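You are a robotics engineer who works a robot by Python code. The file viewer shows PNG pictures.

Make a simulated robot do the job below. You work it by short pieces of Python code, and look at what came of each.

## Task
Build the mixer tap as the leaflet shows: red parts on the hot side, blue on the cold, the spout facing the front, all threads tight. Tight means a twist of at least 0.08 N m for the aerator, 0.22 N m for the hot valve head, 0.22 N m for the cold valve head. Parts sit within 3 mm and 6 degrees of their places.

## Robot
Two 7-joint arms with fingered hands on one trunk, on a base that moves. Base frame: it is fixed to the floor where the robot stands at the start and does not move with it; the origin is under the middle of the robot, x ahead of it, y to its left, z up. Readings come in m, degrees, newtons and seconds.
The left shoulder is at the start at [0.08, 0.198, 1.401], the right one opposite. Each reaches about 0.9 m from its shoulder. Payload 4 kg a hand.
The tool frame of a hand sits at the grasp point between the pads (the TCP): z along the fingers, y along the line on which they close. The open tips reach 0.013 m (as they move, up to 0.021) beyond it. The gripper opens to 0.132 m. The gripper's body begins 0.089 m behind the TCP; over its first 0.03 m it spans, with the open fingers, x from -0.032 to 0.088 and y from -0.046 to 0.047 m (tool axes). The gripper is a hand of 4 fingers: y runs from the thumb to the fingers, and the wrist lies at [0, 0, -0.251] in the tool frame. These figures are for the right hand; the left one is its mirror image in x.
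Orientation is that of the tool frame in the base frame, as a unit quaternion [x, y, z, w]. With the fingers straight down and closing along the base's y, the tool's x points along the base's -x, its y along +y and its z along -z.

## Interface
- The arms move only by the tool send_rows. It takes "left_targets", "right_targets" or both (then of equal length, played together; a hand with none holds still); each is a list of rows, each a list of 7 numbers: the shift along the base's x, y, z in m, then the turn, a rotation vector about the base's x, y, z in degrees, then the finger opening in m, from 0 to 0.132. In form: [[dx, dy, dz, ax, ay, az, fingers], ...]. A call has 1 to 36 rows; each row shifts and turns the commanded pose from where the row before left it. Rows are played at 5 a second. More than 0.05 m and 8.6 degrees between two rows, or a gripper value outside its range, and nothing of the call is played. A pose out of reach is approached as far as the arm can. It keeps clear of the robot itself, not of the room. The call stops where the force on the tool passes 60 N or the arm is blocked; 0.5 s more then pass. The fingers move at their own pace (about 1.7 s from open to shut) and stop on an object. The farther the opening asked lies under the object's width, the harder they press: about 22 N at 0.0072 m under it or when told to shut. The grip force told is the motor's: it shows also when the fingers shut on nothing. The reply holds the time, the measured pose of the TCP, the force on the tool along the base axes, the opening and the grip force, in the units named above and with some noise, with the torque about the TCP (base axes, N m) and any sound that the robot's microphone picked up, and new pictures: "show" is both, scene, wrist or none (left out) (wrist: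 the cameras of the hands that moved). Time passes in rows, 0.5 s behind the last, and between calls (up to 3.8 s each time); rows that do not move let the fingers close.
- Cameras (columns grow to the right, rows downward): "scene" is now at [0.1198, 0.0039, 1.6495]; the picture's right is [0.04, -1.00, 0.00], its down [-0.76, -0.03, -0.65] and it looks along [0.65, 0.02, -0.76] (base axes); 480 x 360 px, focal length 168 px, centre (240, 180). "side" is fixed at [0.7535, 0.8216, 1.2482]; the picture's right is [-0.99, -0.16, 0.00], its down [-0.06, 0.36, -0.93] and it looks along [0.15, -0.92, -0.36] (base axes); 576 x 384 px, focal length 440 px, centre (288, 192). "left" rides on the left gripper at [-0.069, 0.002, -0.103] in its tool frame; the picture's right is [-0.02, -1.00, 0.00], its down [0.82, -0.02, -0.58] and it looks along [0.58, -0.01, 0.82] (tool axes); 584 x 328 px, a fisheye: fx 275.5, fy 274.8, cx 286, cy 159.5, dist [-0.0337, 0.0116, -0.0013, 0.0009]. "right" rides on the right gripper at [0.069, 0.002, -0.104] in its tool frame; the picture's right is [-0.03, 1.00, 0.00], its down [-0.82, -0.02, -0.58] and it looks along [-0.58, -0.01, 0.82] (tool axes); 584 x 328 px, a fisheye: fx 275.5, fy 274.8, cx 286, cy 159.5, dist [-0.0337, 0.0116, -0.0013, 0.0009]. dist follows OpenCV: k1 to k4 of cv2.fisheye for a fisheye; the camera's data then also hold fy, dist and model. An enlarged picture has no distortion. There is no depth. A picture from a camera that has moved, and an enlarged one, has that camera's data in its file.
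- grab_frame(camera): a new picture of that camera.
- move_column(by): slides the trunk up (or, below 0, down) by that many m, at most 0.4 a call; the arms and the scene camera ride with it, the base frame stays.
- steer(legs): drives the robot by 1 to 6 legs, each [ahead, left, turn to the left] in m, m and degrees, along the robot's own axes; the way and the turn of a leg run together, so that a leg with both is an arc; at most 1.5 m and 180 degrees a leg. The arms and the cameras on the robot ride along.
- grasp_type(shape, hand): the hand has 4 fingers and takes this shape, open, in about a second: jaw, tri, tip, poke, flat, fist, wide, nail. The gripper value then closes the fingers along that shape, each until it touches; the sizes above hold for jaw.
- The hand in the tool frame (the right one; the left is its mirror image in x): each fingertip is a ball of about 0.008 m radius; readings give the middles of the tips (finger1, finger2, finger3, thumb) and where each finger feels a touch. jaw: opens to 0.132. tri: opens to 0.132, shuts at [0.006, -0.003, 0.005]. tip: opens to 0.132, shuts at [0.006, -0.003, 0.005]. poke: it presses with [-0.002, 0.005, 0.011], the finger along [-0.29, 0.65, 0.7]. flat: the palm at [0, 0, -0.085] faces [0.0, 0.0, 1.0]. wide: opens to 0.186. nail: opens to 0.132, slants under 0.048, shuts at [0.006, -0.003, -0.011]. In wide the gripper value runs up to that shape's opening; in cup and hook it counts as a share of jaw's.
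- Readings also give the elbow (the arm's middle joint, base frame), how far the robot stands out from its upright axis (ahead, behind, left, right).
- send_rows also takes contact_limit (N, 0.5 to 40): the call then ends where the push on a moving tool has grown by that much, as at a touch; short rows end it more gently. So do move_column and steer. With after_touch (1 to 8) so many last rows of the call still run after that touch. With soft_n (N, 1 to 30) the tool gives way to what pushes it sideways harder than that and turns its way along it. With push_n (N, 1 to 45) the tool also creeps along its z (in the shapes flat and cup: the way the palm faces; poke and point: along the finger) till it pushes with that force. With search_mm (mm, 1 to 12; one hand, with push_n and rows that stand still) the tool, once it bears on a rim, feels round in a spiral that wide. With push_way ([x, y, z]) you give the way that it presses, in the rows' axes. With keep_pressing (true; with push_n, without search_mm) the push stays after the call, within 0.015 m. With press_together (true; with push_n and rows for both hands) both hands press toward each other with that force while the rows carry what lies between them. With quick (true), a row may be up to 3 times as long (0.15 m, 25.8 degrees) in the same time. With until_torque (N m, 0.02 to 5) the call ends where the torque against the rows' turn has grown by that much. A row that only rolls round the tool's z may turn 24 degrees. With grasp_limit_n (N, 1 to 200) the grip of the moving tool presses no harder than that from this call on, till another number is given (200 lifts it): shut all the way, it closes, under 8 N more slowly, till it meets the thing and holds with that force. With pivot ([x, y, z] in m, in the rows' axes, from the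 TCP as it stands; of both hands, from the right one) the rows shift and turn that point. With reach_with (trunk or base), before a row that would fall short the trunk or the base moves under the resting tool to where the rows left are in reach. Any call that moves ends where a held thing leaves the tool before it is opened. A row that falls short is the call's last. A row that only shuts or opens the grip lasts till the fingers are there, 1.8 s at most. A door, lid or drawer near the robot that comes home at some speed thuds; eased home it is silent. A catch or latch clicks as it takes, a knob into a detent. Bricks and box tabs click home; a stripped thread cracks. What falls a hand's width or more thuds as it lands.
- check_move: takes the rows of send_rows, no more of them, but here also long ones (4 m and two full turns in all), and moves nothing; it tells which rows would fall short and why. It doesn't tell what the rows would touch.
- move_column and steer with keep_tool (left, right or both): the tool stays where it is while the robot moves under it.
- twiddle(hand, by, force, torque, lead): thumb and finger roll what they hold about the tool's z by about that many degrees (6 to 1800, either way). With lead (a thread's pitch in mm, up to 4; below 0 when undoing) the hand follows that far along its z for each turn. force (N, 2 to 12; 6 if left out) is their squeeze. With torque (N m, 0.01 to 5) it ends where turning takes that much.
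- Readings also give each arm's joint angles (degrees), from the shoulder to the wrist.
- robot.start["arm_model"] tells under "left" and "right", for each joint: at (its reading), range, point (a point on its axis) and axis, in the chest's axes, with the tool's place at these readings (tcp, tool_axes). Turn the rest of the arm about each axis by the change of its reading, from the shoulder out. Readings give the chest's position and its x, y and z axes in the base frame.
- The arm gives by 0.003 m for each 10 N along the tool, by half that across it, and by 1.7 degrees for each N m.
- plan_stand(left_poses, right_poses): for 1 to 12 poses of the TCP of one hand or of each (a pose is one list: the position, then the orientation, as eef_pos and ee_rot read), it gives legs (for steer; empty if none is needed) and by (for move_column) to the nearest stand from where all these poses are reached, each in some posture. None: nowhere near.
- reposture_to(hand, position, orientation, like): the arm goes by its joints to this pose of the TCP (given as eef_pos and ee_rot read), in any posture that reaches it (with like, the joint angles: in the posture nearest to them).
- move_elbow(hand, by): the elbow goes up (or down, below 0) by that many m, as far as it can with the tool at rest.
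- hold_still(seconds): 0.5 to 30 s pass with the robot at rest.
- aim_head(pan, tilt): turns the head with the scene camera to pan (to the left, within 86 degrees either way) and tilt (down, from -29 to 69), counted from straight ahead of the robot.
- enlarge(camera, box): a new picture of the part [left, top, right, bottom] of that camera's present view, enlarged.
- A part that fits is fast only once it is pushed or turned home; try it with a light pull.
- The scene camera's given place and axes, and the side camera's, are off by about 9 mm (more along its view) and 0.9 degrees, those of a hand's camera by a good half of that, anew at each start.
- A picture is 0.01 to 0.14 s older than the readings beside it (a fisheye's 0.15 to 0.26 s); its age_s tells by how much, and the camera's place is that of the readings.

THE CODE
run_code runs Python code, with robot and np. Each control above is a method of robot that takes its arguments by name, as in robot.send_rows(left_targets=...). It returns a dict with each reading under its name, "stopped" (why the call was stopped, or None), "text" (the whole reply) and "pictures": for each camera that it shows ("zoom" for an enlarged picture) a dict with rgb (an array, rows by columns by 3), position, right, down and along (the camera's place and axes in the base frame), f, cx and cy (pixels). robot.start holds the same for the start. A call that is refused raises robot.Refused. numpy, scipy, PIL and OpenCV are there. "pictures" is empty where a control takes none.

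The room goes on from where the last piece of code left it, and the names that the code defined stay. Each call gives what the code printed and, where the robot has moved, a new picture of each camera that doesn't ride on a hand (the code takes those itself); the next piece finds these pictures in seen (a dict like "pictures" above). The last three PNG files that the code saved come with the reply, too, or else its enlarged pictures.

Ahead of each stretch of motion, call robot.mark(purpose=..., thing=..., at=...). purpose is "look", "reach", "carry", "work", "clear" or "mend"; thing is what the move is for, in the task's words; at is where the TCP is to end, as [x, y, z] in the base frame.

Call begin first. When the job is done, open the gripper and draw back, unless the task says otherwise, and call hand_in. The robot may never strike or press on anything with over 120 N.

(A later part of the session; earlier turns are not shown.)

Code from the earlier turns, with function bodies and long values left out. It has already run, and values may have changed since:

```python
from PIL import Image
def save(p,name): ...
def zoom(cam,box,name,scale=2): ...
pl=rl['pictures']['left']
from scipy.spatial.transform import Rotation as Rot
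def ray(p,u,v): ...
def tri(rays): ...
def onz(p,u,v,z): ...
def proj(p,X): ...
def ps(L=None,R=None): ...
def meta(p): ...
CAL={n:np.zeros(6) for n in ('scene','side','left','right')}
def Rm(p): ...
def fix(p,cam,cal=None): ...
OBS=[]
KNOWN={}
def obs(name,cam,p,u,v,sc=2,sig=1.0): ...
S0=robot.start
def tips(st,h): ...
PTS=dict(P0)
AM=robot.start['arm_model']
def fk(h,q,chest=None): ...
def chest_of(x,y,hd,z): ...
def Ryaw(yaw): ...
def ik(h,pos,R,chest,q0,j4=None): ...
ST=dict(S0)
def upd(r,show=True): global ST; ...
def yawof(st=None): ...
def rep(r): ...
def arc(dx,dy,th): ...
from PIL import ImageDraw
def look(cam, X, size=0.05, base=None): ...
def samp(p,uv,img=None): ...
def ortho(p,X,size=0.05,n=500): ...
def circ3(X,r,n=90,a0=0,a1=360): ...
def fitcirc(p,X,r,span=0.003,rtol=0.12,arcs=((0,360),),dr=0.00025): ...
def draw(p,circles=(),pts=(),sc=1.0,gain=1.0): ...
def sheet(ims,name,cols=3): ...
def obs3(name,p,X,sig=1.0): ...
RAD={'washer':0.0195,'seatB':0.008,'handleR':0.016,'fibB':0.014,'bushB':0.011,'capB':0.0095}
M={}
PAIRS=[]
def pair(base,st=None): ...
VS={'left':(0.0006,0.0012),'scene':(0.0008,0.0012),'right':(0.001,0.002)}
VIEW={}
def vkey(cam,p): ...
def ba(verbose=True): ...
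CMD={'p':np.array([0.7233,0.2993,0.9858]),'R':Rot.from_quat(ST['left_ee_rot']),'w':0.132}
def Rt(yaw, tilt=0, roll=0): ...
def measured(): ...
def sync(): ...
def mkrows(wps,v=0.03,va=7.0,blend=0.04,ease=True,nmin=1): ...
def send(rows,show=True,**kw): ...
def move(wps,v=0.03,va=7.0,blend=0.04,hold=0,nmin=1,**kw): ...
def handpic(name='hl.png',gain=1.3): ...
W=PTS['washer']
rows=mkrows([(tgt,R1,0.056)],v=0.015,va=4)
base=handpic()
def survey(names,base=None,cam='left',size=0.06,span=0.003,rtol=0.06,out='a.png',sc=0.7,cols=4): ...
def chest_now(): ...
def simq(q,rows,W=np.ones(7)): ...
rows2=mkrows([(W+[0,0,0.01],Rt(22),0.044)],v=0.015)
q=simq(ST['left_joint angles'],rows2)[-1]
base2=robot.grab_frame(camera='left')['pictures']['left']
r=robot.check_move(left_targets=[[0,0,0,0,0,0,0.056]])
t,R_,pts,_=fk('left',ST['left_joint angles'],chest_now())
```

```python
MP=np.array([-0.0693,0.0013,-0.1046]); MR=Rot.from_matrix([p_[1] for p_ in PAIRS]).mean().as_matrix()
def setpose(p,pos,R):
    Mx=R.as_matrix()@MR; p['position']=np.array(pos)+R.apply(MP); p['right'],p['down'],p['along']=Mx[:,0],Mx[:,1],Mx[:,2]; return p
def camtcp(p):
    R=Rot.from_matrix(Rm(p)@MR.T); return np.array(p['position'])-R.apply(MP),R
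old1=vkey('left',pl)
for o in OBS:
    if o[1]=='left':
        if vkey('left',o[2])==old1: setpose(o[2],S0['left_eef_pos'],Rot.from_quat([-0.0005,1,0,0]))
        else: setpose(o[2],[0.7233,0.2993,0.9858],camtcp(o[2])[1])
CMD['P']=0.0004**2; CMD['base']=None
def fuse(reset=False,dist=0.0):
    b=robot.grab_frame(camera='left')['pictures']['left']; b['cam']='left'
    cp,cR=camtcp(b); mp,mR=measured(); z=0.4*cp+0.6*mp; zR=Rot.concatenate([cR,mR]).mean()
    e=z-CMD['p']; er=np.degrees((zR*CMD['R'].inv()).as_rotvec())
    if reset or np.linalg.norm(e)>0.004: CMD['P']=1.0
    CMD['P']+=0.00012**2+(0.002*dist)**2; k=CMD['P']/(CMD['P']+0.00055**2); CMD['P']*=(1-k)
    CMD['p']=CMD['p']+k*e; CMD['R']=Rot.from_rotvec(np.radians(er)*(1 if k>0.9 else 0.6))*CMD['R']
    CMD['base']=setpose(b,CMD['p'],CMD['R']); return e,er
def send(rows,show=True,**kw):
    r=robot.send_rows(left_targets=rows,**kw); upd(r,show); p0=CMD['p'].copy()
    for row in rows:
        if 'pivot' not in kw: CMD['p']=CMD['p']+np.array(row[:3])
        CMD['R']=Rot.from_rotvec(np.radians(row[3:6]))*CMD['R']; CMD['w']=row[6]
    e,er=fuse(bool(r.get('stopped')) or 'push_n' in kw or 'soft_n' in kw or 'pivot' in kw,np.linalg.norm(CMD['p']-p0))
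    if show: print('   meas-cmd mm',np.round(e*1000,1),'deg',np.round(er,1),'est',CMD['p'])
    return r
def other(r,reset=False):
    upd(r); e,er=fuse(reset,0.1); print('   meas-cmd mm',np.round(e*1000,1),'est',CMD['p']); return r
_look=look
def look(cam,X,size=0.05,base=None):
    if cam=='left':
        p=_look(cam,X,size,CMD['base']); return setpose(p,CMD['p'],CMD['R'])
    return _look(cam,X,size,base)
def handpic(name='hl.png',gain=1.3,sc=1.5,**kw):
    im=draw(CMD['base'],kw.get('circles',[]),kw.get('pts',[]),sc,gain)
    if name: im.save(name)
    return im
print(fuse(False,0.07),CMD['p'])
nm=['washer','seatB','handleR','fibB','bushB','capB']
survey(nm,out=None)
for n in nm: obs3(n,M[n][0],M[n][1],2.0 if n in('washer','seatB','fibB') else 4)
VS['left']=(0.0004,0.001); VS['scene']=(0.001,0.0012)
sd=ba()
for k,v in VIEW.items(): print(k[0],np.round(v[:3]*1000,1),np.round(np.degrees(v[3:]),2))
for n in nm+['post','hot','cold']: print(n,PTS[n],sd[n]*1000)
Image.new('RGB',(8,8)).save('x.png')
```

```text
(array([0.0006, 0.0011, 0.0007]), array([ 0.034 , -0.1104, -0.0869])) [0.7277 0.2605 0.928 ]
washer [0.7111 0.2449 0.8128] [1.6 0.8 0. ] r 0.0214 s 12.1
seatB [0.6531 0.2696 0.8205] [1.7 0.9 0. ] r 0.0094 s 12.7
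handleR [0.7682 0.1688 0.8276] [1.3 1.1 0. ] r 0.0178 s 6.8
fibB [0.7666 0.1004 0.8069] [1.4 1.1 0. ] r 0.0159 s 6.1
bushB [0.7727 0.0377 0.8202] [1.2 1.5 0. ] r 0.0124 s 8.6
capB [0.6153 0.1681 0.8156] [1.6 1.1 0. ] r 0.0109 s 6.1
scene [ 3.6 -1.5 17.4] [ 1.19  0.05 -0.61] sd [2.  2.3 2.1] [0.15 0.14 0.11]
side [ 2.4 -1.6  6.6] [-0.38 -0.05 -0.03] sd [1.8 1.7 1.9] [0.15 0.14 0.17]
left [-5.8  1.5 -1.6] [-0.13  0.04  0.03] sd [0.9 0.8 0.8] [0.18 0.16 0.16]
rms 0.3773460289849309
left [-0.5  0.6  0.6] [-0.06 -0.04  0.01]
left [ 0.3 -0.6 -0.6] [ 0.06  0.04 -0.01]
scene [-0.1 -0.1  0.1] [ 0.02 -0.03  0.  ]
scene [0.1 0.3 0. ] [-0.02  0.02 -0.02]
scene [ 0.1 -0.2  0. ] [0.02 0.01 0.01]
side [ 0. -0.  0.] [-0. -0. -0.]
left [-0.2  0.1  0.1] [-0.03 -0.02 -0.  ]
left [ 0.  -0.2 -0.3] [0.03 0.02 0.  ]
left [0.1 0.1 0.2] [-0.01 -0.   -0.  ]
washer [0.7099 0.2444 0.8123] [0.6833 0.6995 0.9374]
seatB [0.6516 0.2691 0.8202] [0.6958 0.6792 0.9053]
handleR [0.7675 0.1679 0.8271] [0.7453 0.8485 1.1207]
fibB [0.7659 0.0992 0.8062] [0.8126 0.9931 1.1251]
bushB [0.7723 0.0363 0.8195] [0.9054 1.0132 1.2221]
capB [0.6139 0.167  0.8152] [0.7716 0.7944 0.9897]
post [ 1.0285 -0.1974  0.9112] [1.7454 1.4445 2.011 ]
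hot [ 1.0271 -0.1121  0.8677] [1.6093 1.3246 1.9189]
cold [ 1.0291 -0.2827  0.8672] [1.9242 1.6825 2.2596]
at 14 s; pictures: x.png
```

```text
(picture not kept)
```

```python
robot.mark(purpose='reach',thing='chrome washer for the spout',at=[0.710,0.2444,0.808])
other(robot.move_elbow(hand='left',by=0.06))
W=PTS['washer']; R1=Rt(22)
r=move([(W+[0.004,0.003,0.06],R1,0.046),(W+[0,0,0.022],R1,0.046)],v=0.015,va=4)
print(ST['left_fingertips'])
survey(['washer'],out=None)
im=handpic(None,circles=[(M['washer'][1],0.0214)])
sp=look('side',W+[0,0,0.08],0.25)
sheet([im,draw(sp,[],list(tips(ST,'left')),1.3,1.3)],'a.png',2)
```

```text
t 14.8 stop None pos [0.7275, 0.261, 0.9281] yaw 19.9 z [-0.16  -0.058 -0.985] F [0.6, 0.1, -0.2] T [0.01, 0.0, -0.02] w 0.0557 gf 0.1
   q [91.2, -12.3, 52.8, 64.0, 56.7, -149.4, 123.5] elbow [0.5533, 0.0548, 1.1361] chest z 1.4043
   meas-cmd mm [0.1 0.5 0.1] est [0.7278 0.2607 0.9281]
t 17.5 stop None pos [0.7081, 0.2425, 0.8368] yaw 21.7 z [-0.003 -0.005 -1.   ] F [0.7, 0.3, 0.0] T [0.01, -0.03, 0.02] w 0.0482 gf 0.0
   q [94.7, -17.6, 35.6, 77.5, 39.8, -117.8, 101.7] elbow [0.5064, 0.0106, 1.096] chest z 1.4043
    left joints allow a turn about the tool's z of: [270.0, -70.0]
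   meas-cmd mm [-1.8 -1.6  2.4] deg [-0.3  0.1 -0.3] est [0.7093 0.2438 0.8351]
[[-0.0192, 0.0308, -0.0112], [0.0185, 0.0316, -0.0103], [0.0184, -0.0315, -0.0116], [-0.0187, -0.0307, -0.0114]]
washer [0.7089 0.2449 0.8123] [-1.   0.5  0. ] r 0.0215 s 10.6
at 18 s; pictures: scene, side, a.png
```

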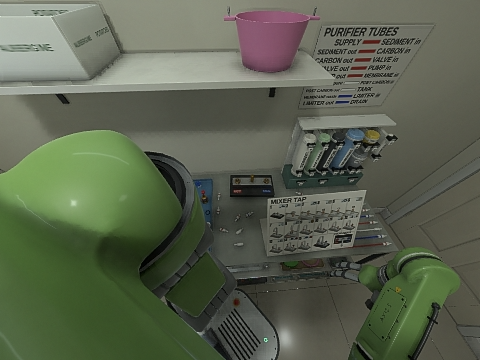

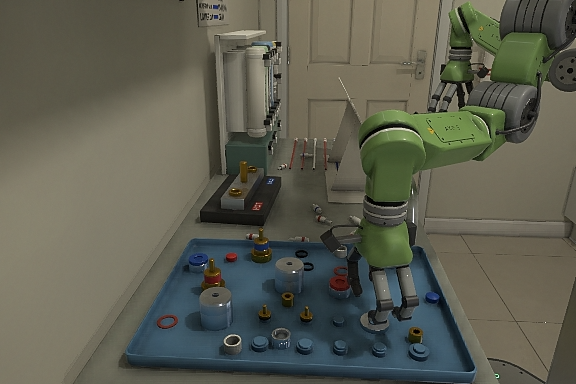

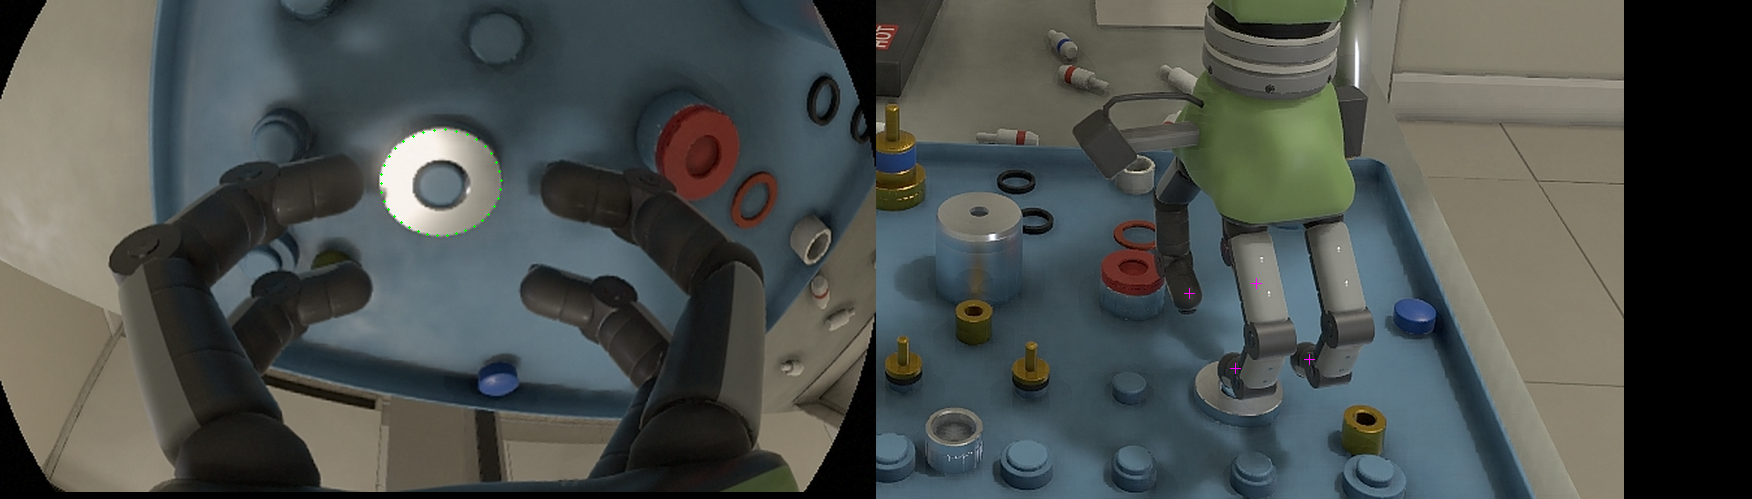

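```python
def tipsE():
    return CMD['p']+CMD['R'].apply(np.array(ST['left_fingertips']))
tp=tipsE()
a1=look('side',tp[0],0.05); a2=look('left',tp[0],0.05); a3=look('left',tp[3],0.05)
def ball(p,X,r=0.008):
    q=fix(p,p['cam']); d=X-q['position']; d/=np.linalg.norm(d); u=np.cross(d,[0,0,1.]);u/=np.linalg.norm(u); w=np.cross(d,u)
    t=np.linspace(0,2*np.pi,30,endpoint=False); return proj(q,X+r*(np.outer(np.cos(t),u)+np.outer(np.sin(t),w)))
def drawb(p,Xs,sc=1,gain=1.6,circles=(),pts=()):
    im=draw(p,circles,pts,sc,gain); D=ImageDraw.Draw(im)
    for X in Xs:
        for u,v in ball(p,X)*sc: D.ellipse([u-1,v-1,u+1,v+1],fill=(255,255,0))
    return im
sheet([drawb(a1,tp,1.1),drawb(a2,tp,0.9),drawb(a3,tp,0.9)],'a.png',3)
```

```text
at 18 s; pictures: a.png
```

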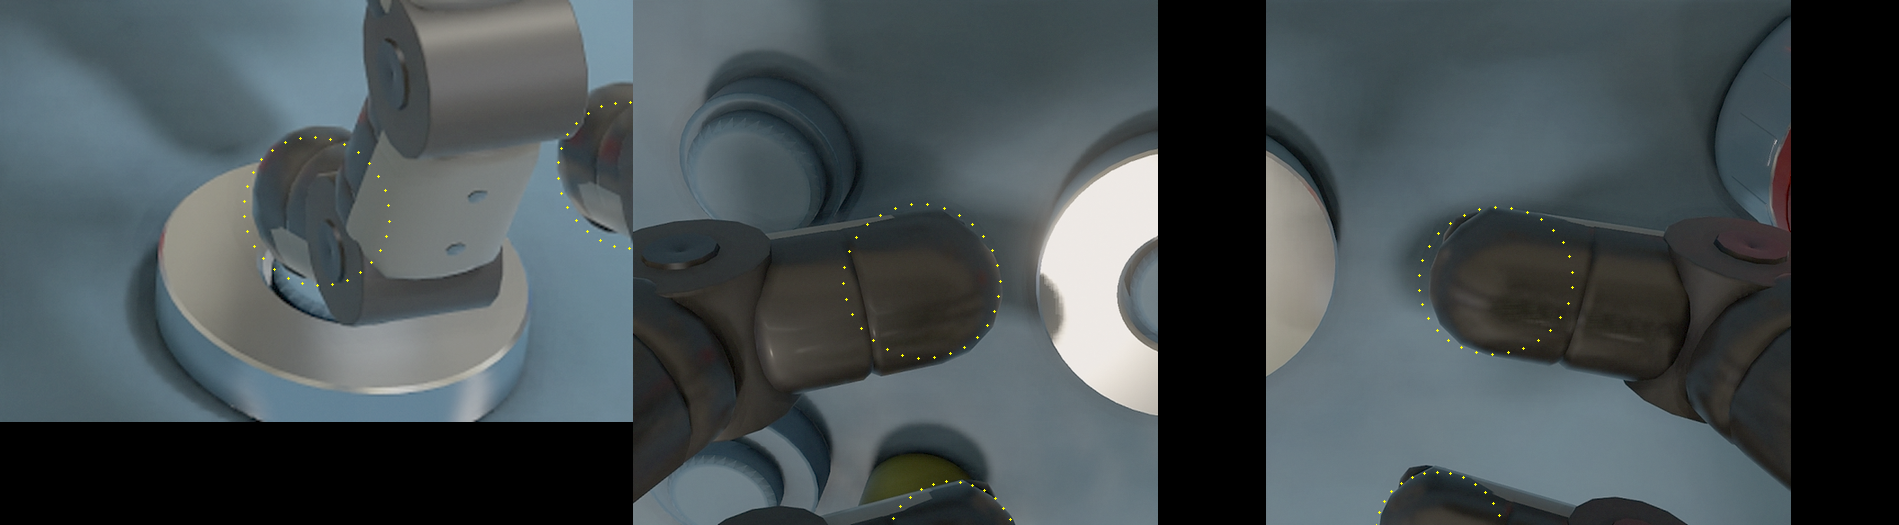

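```python
X=M['washer'][1]
r=move([([X[0],X[1],0.815],Rt(22),0.039),([X[0],X[1],0.799],Rt(22),0.039)],v=0.005,contact_limit=3)
print(tipsE())
r=send([[0,0,0,0,0,0,0.0]]*1,grasp_limit_n=8,push_n=3)
print(r['text'].split('left_fingertips')[1][:200]); print([k for k in r if 'touch' in k or 'feel' in k])
a2=look('left',CMD['p']+[0,0,0.008],0.09); a1=look('side',CMD['p']+[0,0,0.008],0.08)
sheet([drawb(a2,[],0.9),drawb(a1,[],1.2)],'a.png',2)
```

```text
t 19.9 stop stopped in row 9 (left hand): the force on the tool changed by as much as was asked; the commanded pose now lies on the row's line, as far along as the tool got pos [0.7067, 0.244, 0.8045] yaw 22.0 z [-0.005  0.003 -1.   ] F [0.1, 0.1, 0.6] T [0.05, 0.04, 0.04] w 0.0382 gf 0.1
   q [94.7, -15.4, 31.4, 74.6, 35.3, -110.1, 98.1] elbow [0.5072, 0.0138, 1.0915] chest z 1.4042
    left_touch: [[-0.0197, 0.0498, -0.0096], -, -, -] | left joints allow a turn about the tool's z of: [270.0, -70.0] | stopped in row 9 (left hand): the force on the tool changed by as much as was asked; the commanded pose now lies on the row's line, as far along as the tool got
   meas-cmd mm [-2.1 -0.3  5.8] deg [0.2 0.3 0.2] est [0.7068 0.2446 0.8048]
[[0.7141 0.2766 0.8148]
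 [0.6796 0.2627 0.8144]
 [0.7004 0.213  0.8148]
 [0.7339 0.2258 0.8154]]
t 21.4 stop None pos [0.7079, 0.2451, 0.8038] yaw 22.0 z [-0.003  0.004 -1.   ] F [0.0, 0.3, 1.6] T [0.0, -0.03, -0.01] w 0.0262 gf 7.6
   q [94.7, -15.3, 31.2, 74.4, 35.2, -109.9, 98.0] elbow [0.5107, 0.011, 1.0914] chest z 1.4043
    left_touch: [[-0.0143, 0.0161, -0.0024], [0.014, 0.0142, -0.0036], [0.0142, -0.0175, -0.0027], [-0.0144, -0.0185, -0.004]] | left joints allow a turn about the tool's z of: [270.0, -80.0]
   meas-cmd mm [ 1.3  0.6 -1. ] deg [-0.  -0.1 -0. ] est [0.7081 0.2452 0.8038]
: [[-0.0181, 0.0204, -0.011], [0.018, 0.0187, -0.0104], [0.0179, -0.0212, -0.01], [-0.019, -0.0226, -0.0107]]
left_touch: [[-0.0143, 0.0161, -0.0024], [0.014, 0.0142, -0.0036], [0.0142, -0.0175, -0.00
['left_touch']
at 21 s; pictures: scene, side, a.png
```

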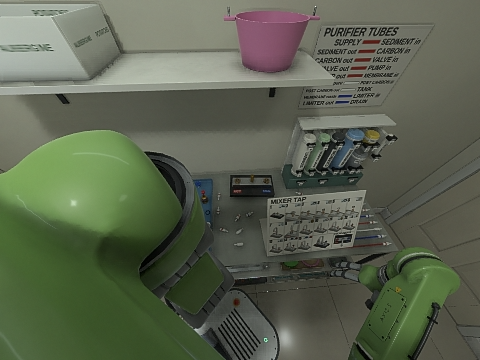

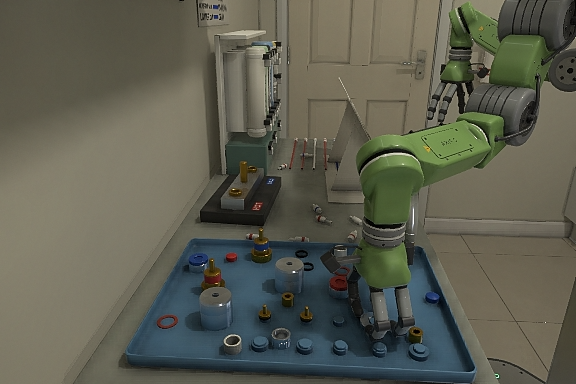

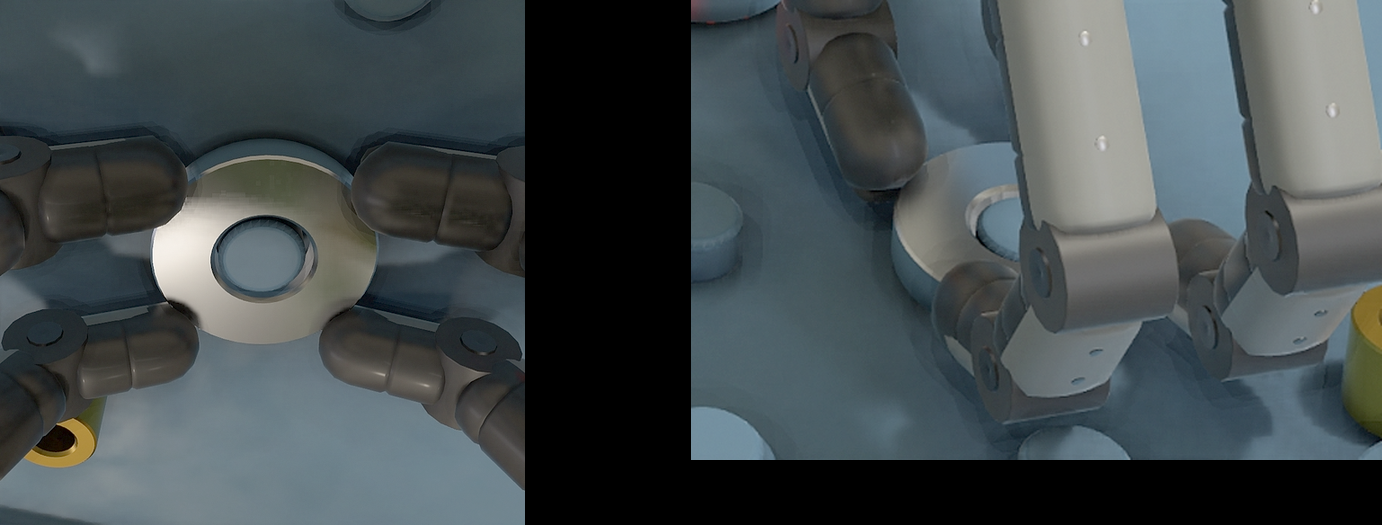

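```python
FLOOR=0.805
P=PTS['post']
robot.mark(purpose='carry',thing='chrome washer onto the post',at=[P[0],P[1],0.858])
p0=CMD['p'].copy()
r=move([(p0+[0,0,0.024],None,0.0)],v=0.008)
print(ST.get('left_touch'))
rows=mkrows([(p0+[0.02,0.005,0.10],Rt(18)),([0.86,0.15,0.965],Rt(0)),([P[0]-0.02,P[1]+0.03,0.965],Rt(-25)),([P[0],P[1],0.94],Rt(-30))],v=0.035)
print(len(rows),robot.check_move(left_targets=rows)['text'])
for q in simq(ST['left_joint angles'],rows)[::3]: print(np.round(q),fk('left',q,chest_now())[2][3:5].ravel())
a2=look('left',CMD['p']+[0,0,0.008],0.09); drawb(a2,[],0.8).save('a.png')
```

```text
t 22.7 stop None pos [0.7072, 0.2445, 0.8269] yaw 22.0 z [-0.005  0.003 -1.   ] F [0.2, 0.2, -0.1] T [-0.01, 0.02, 0.0] w 0.0259 gf 8.0
   q [94.7, -17.4, 34.7, 76.5, 37.8, -115.0, 100.6] elbow [0.506, 0.0081, 1.0953] chest z 1.4042
    left_touch: [[-0.0138, 0.0162, -0.0033], [0.0143, 0.0139, -0.0044], [0.0141, -0.0178, -0.002], [-0.0148, -0.0177, -0.0042]] | left joints allow a turn about the tool's z of: [270.0, -70.0]
   meas-cmd mm [-1.3 -0.5 -0.5] deg [-0.   0.  -0.1] est [0.7075 0.2449 0.8276]
[[-0.0138, 0.0162, -0.0033], [0.0143, 0.0139, -0.0044], [0.0141, -0.0178, -0.002], [-0.0148, -0.0177, -0.0042]]
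21 every row is in reach
left fingertips at the last pose, as now bent (base frame): [[1.054, -0.189, 0.95], [1.022, -0.173, 0.95], [1.002, -0.207, 0.949], [1.033, -0.228, 0.95]]
[  94.  -18.   36.   77.   39. -118.  102.] [0.5084 0.0116 1.0968 0.5741 0.088  1.0707]
[  88.  -19.   48.   77.   50. -134.  111.] [0.5263 0.0233 1.1154 0.6018 0.0945 1.1075]
[  75.  -16.   54.   72.   55. -141.  120.] [0.5595 0.0263 1.1321 0.6501 0.0776 1.1308]
[  61.  -11.   55.   66.   56. -143.  126.] [0.5902 0.0147 1.1444 0.6902 0.0439 1.1445]
[  48.   -5.   53.   61.   54. -140.  130.] [ 0.6182 -0.009   1.1514  0.7222 -0.0035  1.1492]
[  37.    7.   46.   53.   50. -135.  130.] [ 0.6593 -0.0413  1.1662  0.7621 -0.0562  1.159 ]
[  28.   25.   32.   42.   43. -124.  125.] [ 0.7071 -0.0838  1.1934  0.8051 -0.1136  1.1749]
at 23 s; pictures: scene, side, a.png
```

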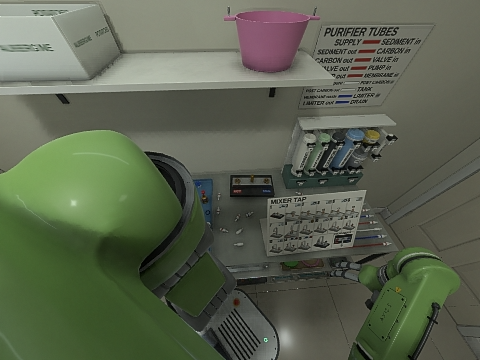

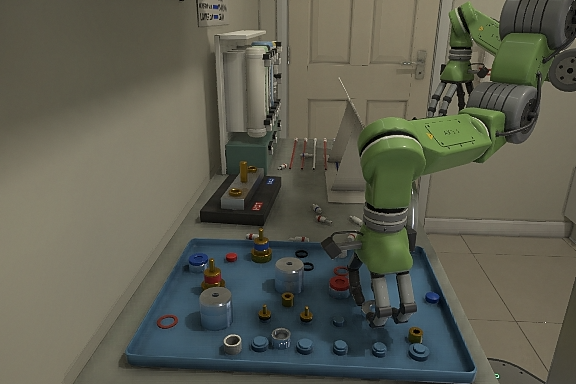

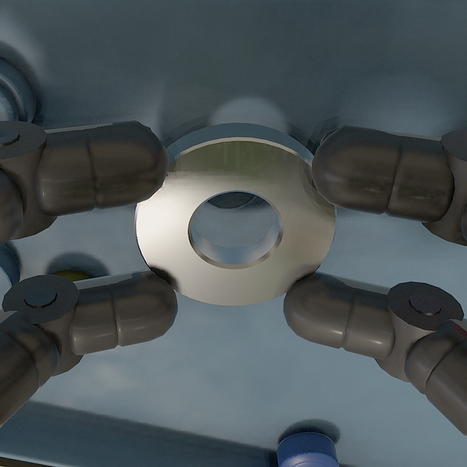

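```python
def held(zt,r,xy=(0,0),span=0.003,rtol=0.05,arcs=((0,360),),size=0.06):
    # fit a level circle on the held part; zt is its place in the tool frame
    X0=CMD['p']+CMD['R'].apply([xy[0],xy[1],zt]); p=look('left',X0,size)
    X,r_,s_=fitcirc(p,X0,r,span,rtol,arcs,dr=0.00015); loc=CMD['R'].inv().apply(X-CMD['p'])
    print('held: tool',np.round(loc*1000,2),'r %.5f s %.1f'%(r_,s_)); return loc,r_,p,X
loc,r_,p,X=held(0.8276-0.8276-0.0085,0.0214)
loc2,r2,_,X2=held(-0.0085,0.0098,rtol=0.08)
r=send(rows)
RAD.update({'post':0.008,'hot':0.0152,'cold':0.0152})
ims=survey(['post','hot','cold'],out=None,rtol=0.1,sc=0.8)
sp=look('side',P+[0,0,0.01],0.1)
sheet(ims+[draw(p,[(X,r_),(X2,r2)],[X],0.8,1.3),draw(sp,[(P,0.008)],[CMD['p']],1.0,1.3)],'a.png',3)
```

```text
held: tool [-1.07 -1.74 -8.51] r 0.02153 s 5.8
held: tool [-1.07 -1.74 -8.51] r 0.01039 s 8.3
t 27.5 stop None pos [1.0284, -0.1997, 0.9399] yaw -29.9 z [-0.002  0.001 -1.   ] F [-0.5, -0.2, -0.2] T [0.0, 0.01, 0.0] w 0.0254 gf 7.7
   q [26.5, 35.6, 25.6, 31.4, 37.2, -112.9, 115.7] elbow [0.7366, -0.101, 1.211] chest z 1.3997
    left_touch: [[-0.0147, 0.0167, -0.0035], [0.0142, 0.0139, -0.0043], [0.0146, -0.0164, -0.0033], [-0.014, -0.0179, -0.0045]] | left joints allow a turn about the tool's z of: [290.0, -60.0]
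   meas-cmd mm [-0.6 -2.5 -0.6] deg [-0.   0.1  0.3] est [ 1.028  -0.1994  0.9395]
post [ 1.0264 -0.1961  0.9112] [-2.1  1.3  0. ] r 0.0087 s 3.7
hot [ 1.0258 -0.1093  0.8677] [-1.2  2.8  0. ] r 0.0160 s 3.3
cold [ 1.0278 -0.2814  0.8672] [-1.3  1.3  0. ] r 0.0162 s 11.3
at 28 s; pictures: scene, side, a.png
```

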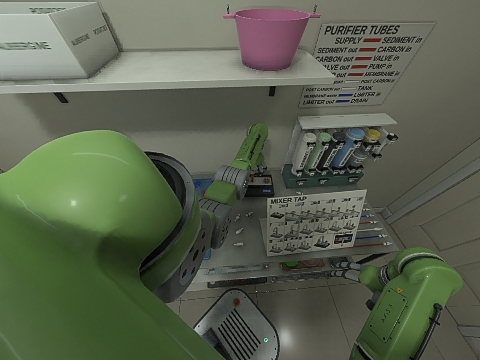

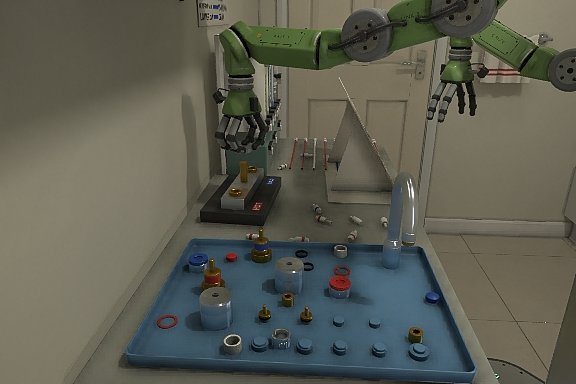

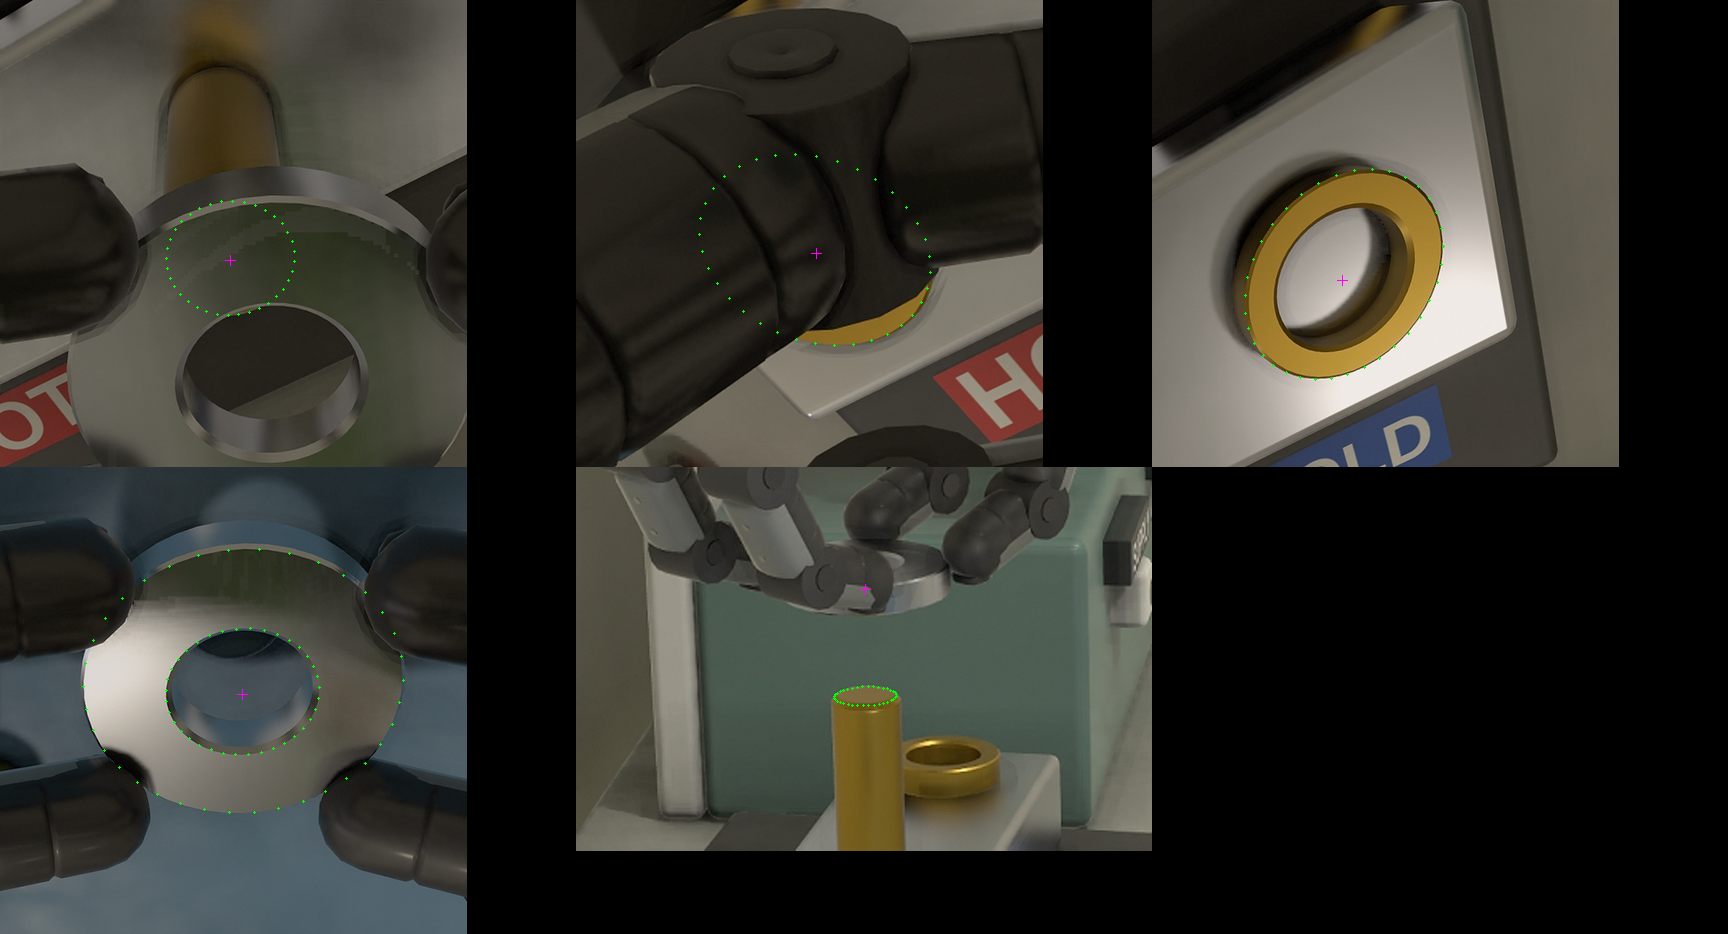

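```python
Pb=np.array([1.0275,-0.197,0.859])
hb=look('left',Pb,0.04)
Xb,rb,sb=fitcirc(hb,Pb,0.0087,0.003,0.05,arcs=((-110,50),),dr=0.00015); print(Xb,rb,sb)
hc=look('left',PTS['cold']+[0,-0.005,0],0.085)
Xc,rc,sc_=fitcirc(hc,M['cold'][1],0.0152,0.002,0.03,dr=0.00015); print(Xc,rc,sc_)
Xc2,rc2,sc_=fitcirc(hc,M['cold'][1],0.011,0.002,0.06,dr=0.00015); print(Xc2,rc2,sc_)
loc,r_,p,X=held(-0.0085,0.0215,xy=(-0.001,-0.0017),span=0.001,rtol=0.01)
sp=look('side',P+[0,0,-0.005],0.125)
sheet([draw(hb,[(Xb,rb)],[Xb],1,1.3),draw(hc,[(Xc,rc),(Xc2,rc2)],[Xc],1,1.3)],'a.png',2)
draw(sp,[],[X,P,Xb,Xc],2.4,1.3).save('b.png')
```

```text
[ 1.0266 -0.1953  0.859 ] 0.008966000395190198 4.913320635083007
[ 1.0274 -0.2815  0.8672] 0.015876314487207943 9.658919151408183
[ 1.0276 -0.2816  0.8672] 0.011526256430676222 9.088228068306115
held: tool [-1.73 -1.47 -8.5 ] r 0.02182 s 4.6
at 28 s; pictures: a.png, b.png
```

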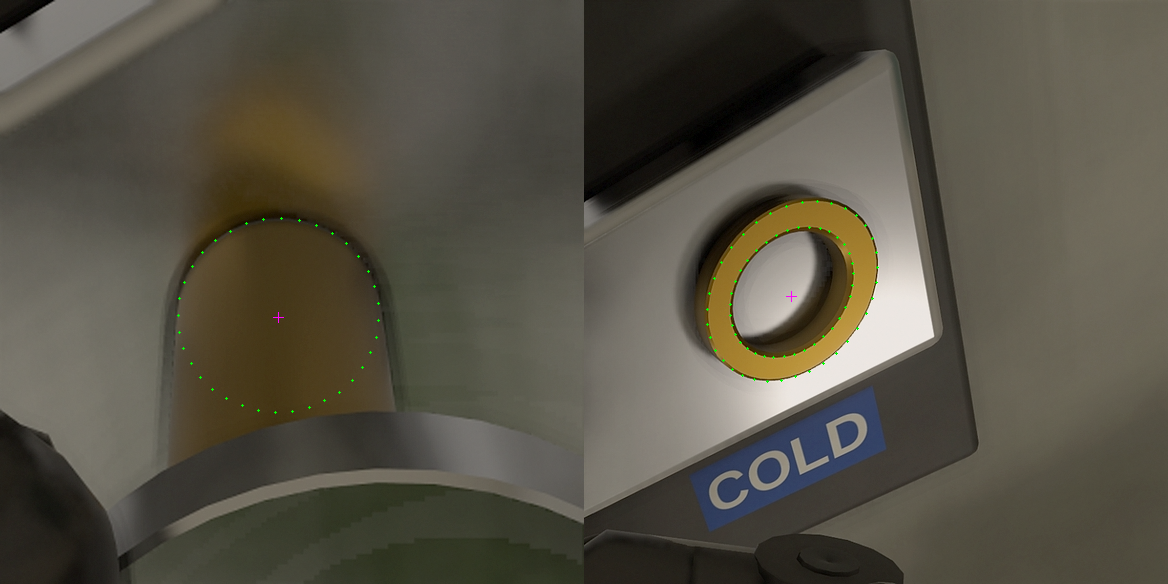

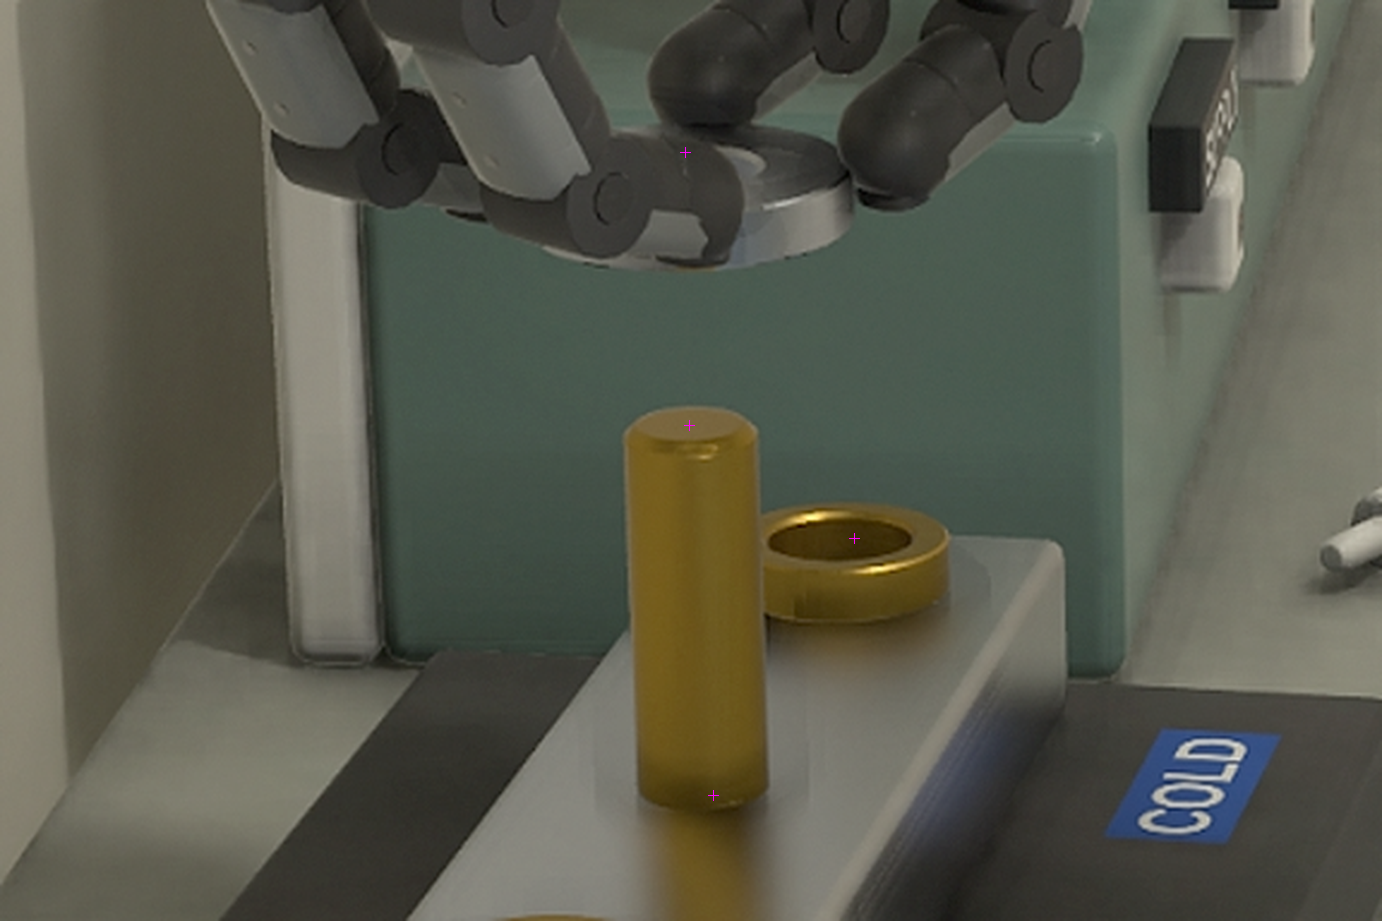

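```python
import inspect
LIN=[]  # (list of (name,axis,coef), value, sigma)
def ba(verbose=True):
    names=sorted(set(o[0] for o in OBS)); cams=list(CAL)
    X0=[]
    for n in names:
        if n in KNOWN: X0.append(KNOWN[n][0])
        elif n in PTS: X0.append(PTS[n])
        else:
            rs=[ray(fix(o[2],o[1]),o[3],o[4]) for o in OBS if o[0]==n]
            X0.append(tri(rs)[0] if len(rs)>1 else rs[0][0]+rs[0][1]*0.3)
    idx={n:i for i,n in enumerate(names)}
    keys=sorted(set(vkey(o[1],o[2]) for o in OBS)); vi=np.array([keys.index(vkey(o[1],o[2])) for o in OBS]); nv=len(keys)
    vs=np.concatenate([np.repeat(VS.get(k[0],(1e-5,1e-5)),3) for k in keys])
    Ms=np.array([Rm(o[2]) for o in OBS]); Os=np.array([o[2]['position'] for o in OBS])
    ci=np.array([cams.index(o[1]) for o in OBS]); pi=np.array([idx[o[0]] for o in OBS])
    xy=[]
    for o in OBS:
        d=Rm(o[2]).T@ray(o[2],o[3],o[4])[1]; xy.append(d[:2]/d[2])
    xy=np.array(xy); w=np.array([o[2]['f']/o[5] for o in OBS])
    kn=[n for n in names if n in KNOWN]; ki=np.array([idx[n] for n in kn]); KX=np.array([KNOWN[n][0] for n in kn]); KS=np.array([np.ones(3)*KNOWN[n][1] for n in kn])
    LA=np.zeros((len(LIN),3*len(names))); Lb=np.zeros(len(LIN))
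    for j,(terms,val,sg) in enumerate(LIN):
        for n,ax,cf in terms: LA[j,3*idx[n]+ax]+=cf/sg
        Lb[j]=val/sg
    sp=np.concatenate([np.array([.006,.006,.010,.012,.012,.012])*(1 if cn in('scene','side') else .55) for cn in cams]+[vs])
    n0=24+6*nv
    def f(x):
        cal=x[:24].reshape(4,6)[ci]+x[24:n0].reshape(-1,6)[vi]; X=x[n0:].reshape(-1,3)
        Rc=Rot.from_rotvec(cal[:,3:]).as_matrix()
        v=np.einsum('nji,nj->ni',Ms,X[pi]-Os)-cal[:,:3]
        v=np.einsum('nji,nj->ni',Rc,v)
        r=((v[:,:2]/v[:,2:])-xy)*w[:,None]
        return np.concatenate([r.ravel(),x[:n0]/sp,((X[ki]-KX)/KS).ravel(),LA@x[n0:]-Lb])
    x=np.concatenate([CAL[cn] for cn in cams]+[np.zeros(6*nv)]+X0); no=2*len(OBS)
    for it in range(8):
        r=f(x); J=np.stack([(f(x+np.eye(1,len(x),k)[0]*1e-6)-r)/1e-6 for k in range(len(x))],1)
        W=np.ones(len(r)); W[:no]=1/np.sqrt(1+(r[:no]/2)**2)
        H=J.T@(J*W[:,None])+np.eye(len(x))*10; dx=np.linalg.solve(H,-J.T@(W*r)); x=x+dx
        if np.abs(dx).max()<2e-5: break
    sd=np.sqrt(np.diag(np.linalg.inv(H)))
    for i,cn in enumerate(cams):
        CAL[cn]=x[6*i:6*i+6].copy()
        if verbose and cn!='right': print(cn,np.round(CAL[cn][:3]*1000,1),np.round(np.degrees(CAL[cn][3:]),2),'sd',np.round(sd[6*i:6*i+3]*1000,1),np.round(np.degrees(sd[6*i+3:6*i+6]),2))
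    for i,k in enumerate(keys): VIEW[k]=x[24+6*i:30+6*i].copy()
    for n in names: PTS[n]=x[n0+3*idx[n]:n0+3+3*idx[n]].copy()
    r=f(x)[:no].reshape(-1,2)
    if verbose:
        print('rms %.2f'%np.sqrt((r**2).mean()))
        for j,(o,e) in enumerate(zip(OBS,r)):
            if np.abs(e).max()>2.5: print('  big',j,o[0],o[1],np.round(e,1))
    return {n:sd[n0+3*idx[n]:n0+3+3*idx[n]] for n in names}
VS['left']=(0.0006,0.001)
obs3('washer',M['washer'][0],M['washer'][1],2.0)
PTS['postb']=Xb; obs3('postb',hb,Xb,3); obs3('cold',hc,Xc2,1.5)
obs('postb','side',sp,703,784,2.4,1);obs('post','side',sp,691,423,2.4,0.7);obs('cold','side',sp,840,539,2.4,0.7)
Xh=CMD['p']+CMD['R'].apply([-0.00107,-0.00174,-0.0085])
PTS['wheld']=Xh; obs3('wheld',p,Xh,2); obs('wheld','side',sp,689,166,2.4,1.5)
# the four touch points lie round the washer's middle
KNOWN['wheld']=(CMD['p']+CMD['R'].apply([-0.0002,-0.0012,-0.008]),np.array([0.0007,0.0007,0.001]))
for ax in (0,1):
    LIN.append(([('post',ax,1),('postb',ax,-1)],0,0.0001)); LIN.append(([('post',ax,2),('hot',ax,-1),('cold',ax,-1)],0,0.0002))
LIN.append(([('hot',2,1),('cold',2,-1)],0,0.0001))
sd=ba()
for n in ['post','postb','hot','cold','wheld']: print(n,PTS[n],sd[n]*1000)
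print(VIEW[vkey('left',p)]*1000, (PTS['post']-PTS['wheld'])*1000)
Image.new('RGB',(8,8)).save('x.png')
```

```text
scene [ 3.5 -1.  18.2] [ 1.24 -0.03 -0.68] sd [1.9 2.1 1.5] [0.12 0.11 0.09]
side [1.8 0.  6.8] [-0.23  0.02 -0.07] sd [1.6 1.2 1.5] [0.08 0.09 0.12]
left [-6.1  1.5 -1.4] [-0.19  0.13  0.02] sd [0.7 0.7 0.8] [0.16 0.12 0.13]
rms 0.40
post [ 1.0272 -0.1957  0.9133] [0.6077 0.6085 0.811 ]
postb [ 1.0272 -0.1957  0.8617] [0.6089 0.6058 0.8478]
hot [ 1.0261 -0.1107  0.869 ] [0.6489 0.6545 0.8573]
cold [ 1.0282 -0.2807  0.869 ] [0.6534 0.6649 0.8577]
wheld [ 1.0275 -0.201   0.9474] [0.56   0.5515 0.7356]
[-0.069   0.0158  0.0864 -0.012   0.038  -0.1131] [ -0.3946   5.3422 -34.1558]
at 28 s; pictures: x.png
```

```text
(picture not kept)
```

```python
P=PTS['post']; dxy=(P-PTS['wheld'])[:2]
p0=CMD['p'].copy()
r=move([(p0+[dxy[0],dxy[1],-0.012],),(p0+[dxy[0],dxy[1],-0.0245],)],v=0.008)
loc,r_,p,X=held(-0.008,0.0104,xy=(-0.001,-0.0017),span=0.001,rtol=0.03)
hb=look('left',PTS['postb'],0.04)
Xb,rb,sb=fitcirc(hb,PTS['postb'],0.0088,0.002,0.02,arcs=((-110,50),),dr=0.00015); print(Xb,rb,sb,(Xb-X)*1000)
sp=look('side',P,0.06)
sheet([draw(p,[(X,r_),(P,0.0075,(255,0,0))],[],1,1.3),draw(hb,[(Xb,rb)],[Xb],0.8,1.3),draw(sp,[],[X,P],1.1,1.3)],'a.png',3)
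```

```text
t 29.6 stop None pos [1.0274, -0.1928, 0.9151] yaw -29.9 z [-0.001 -0.002 -1.   ] F [0.1, 0.1, 0.1] T [-0.02, -0.02, -0.02] w 0.0254 gf 8.0
   q [27.1, 36.5, 22.1, 30.7, 34.8, -108.2, 112.7] elbow [0.7347, -0.0977, 1.2075] chest z 1.3997
    left_touch: [[-0.0149, 0.0164, -0.0034], [0.0134, 0.014, -0.0028], [0.0139, -0.0152, -0.0032], [-0.0136, -0.0179, -0.0044]] | left joints allow a turn about the tool's z of: [280.0, -60.0]
   meas-cmd mm [ 0.2  1.2 -0.2] deg [-0.1 -0.   0.1] est [ 1.0277 -0.1935  0.9149]
held: tool [-0.74 -1.48 -8.  ] r 0.01044 s 6.4
[ 1.0255 -0.1963  0.8617] 0.008872536717075271 4.841605618930434 [ -2.1089  -1.1623 -61.1654]
at 30 s; pictures: scene, side, a.png
```

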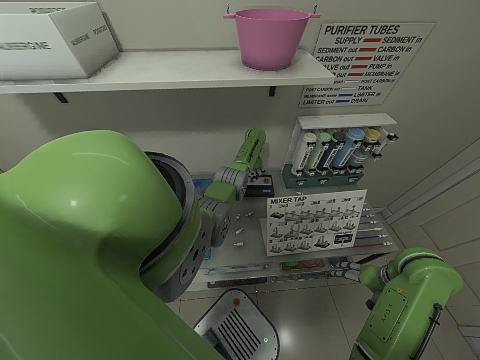

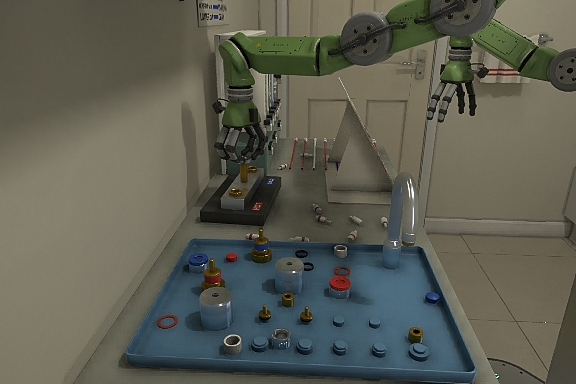

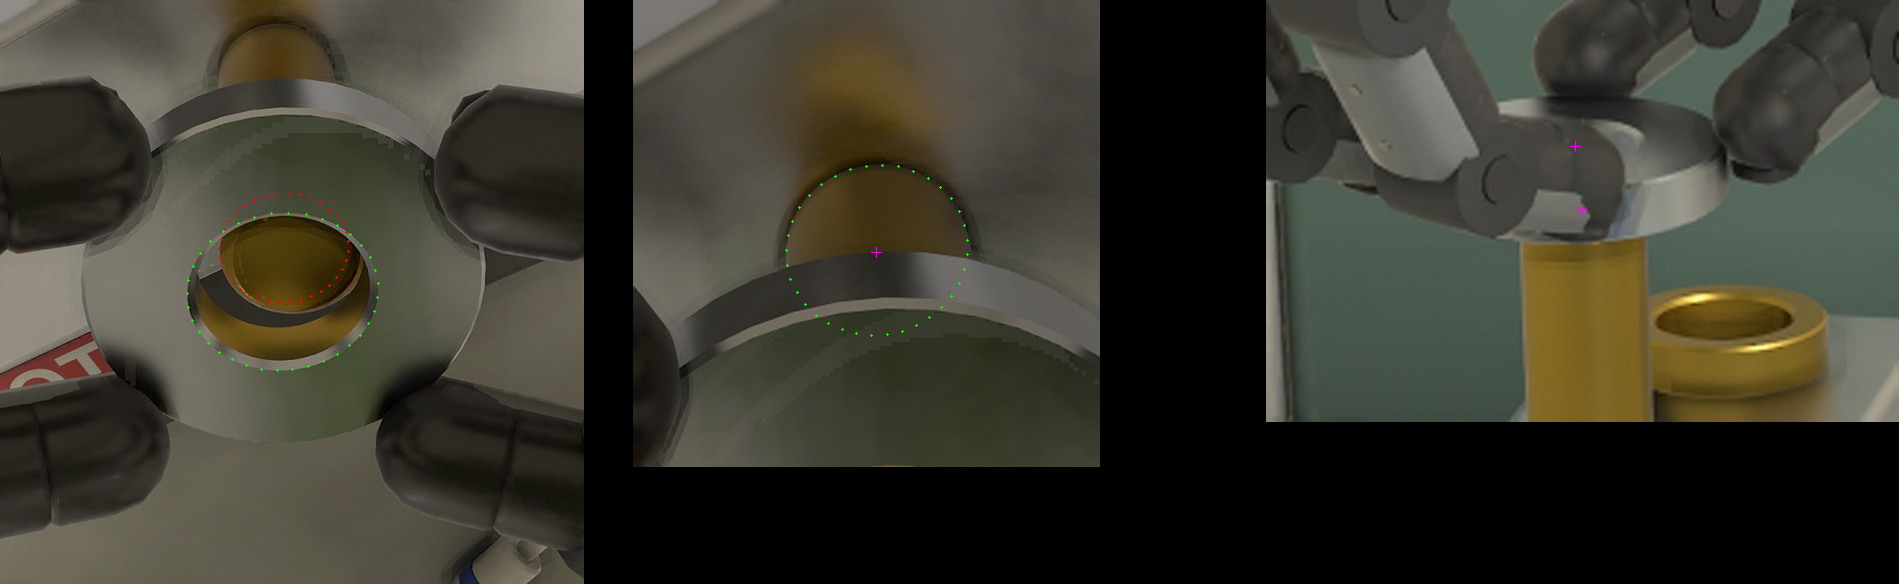

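```python
p0=CMD['p'].copy()+[-0.002,-0.0011,0]
r=move([(p0+[0,0,-0.001],),(p0+[0,0,-0.058],)],v=0.005,blend=0,contact_limit=3)
loc,r_,p,X=held(-0.008,0.0104,xy=(-0.001,-0.0017),span=0.001,rtol=0.03)
sp=look('side',P-[0,0,0.03],0.1)
sheet([draw(p,[],[],0.8,1.3),draw(sp,[],[X,P],1.2,1.3)],'a.png',3)
```

```text
t 31.8 stop stopped in row 9 (left hand): the force on the tool changed by as much as was asked; the commanded pose now lies on the row's line, as far along as the tool got pos [1.0258, -0.195, 0.8874] yaw -30.3 z [-0.003 -0.003 -1.   ] F [2.0, -0.2, -0.6] T [-0.01, 0.01, 0.03] w 0.0252 gf 8.5
   q [27.0, 39.1, 16.8, 28.6, 31.7, -101.6, 109.3] elbow [0.7382, -0.0969, 1.2076] chest z 1.401
    left_touch: [[-0.0144, 0.0161, -0.0029], [0.0141, 0.0145, -0.0031], [0.0144, -0.0155, -0.0031], [-0.0142, -0.0178, -0.0039]] | left joints allow a turn about the tool's z of: [280.0, -60.0] | stopped in row 9 (left hand): the force on the tool changed by as much as was asked; the commanded pose now lies on the row's line, as far along as the tool got
   meas-cmd mm [-0.1 -0.  30.1] deg [-0.1  0.1 -0.4] est [ 1.0256 -0.1947  0.887 ]
held: tool [-1.05 -1.2  -8.  ] r 0.01000 s 4.2
at 32 s; pictures: scene, side, a.png
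```

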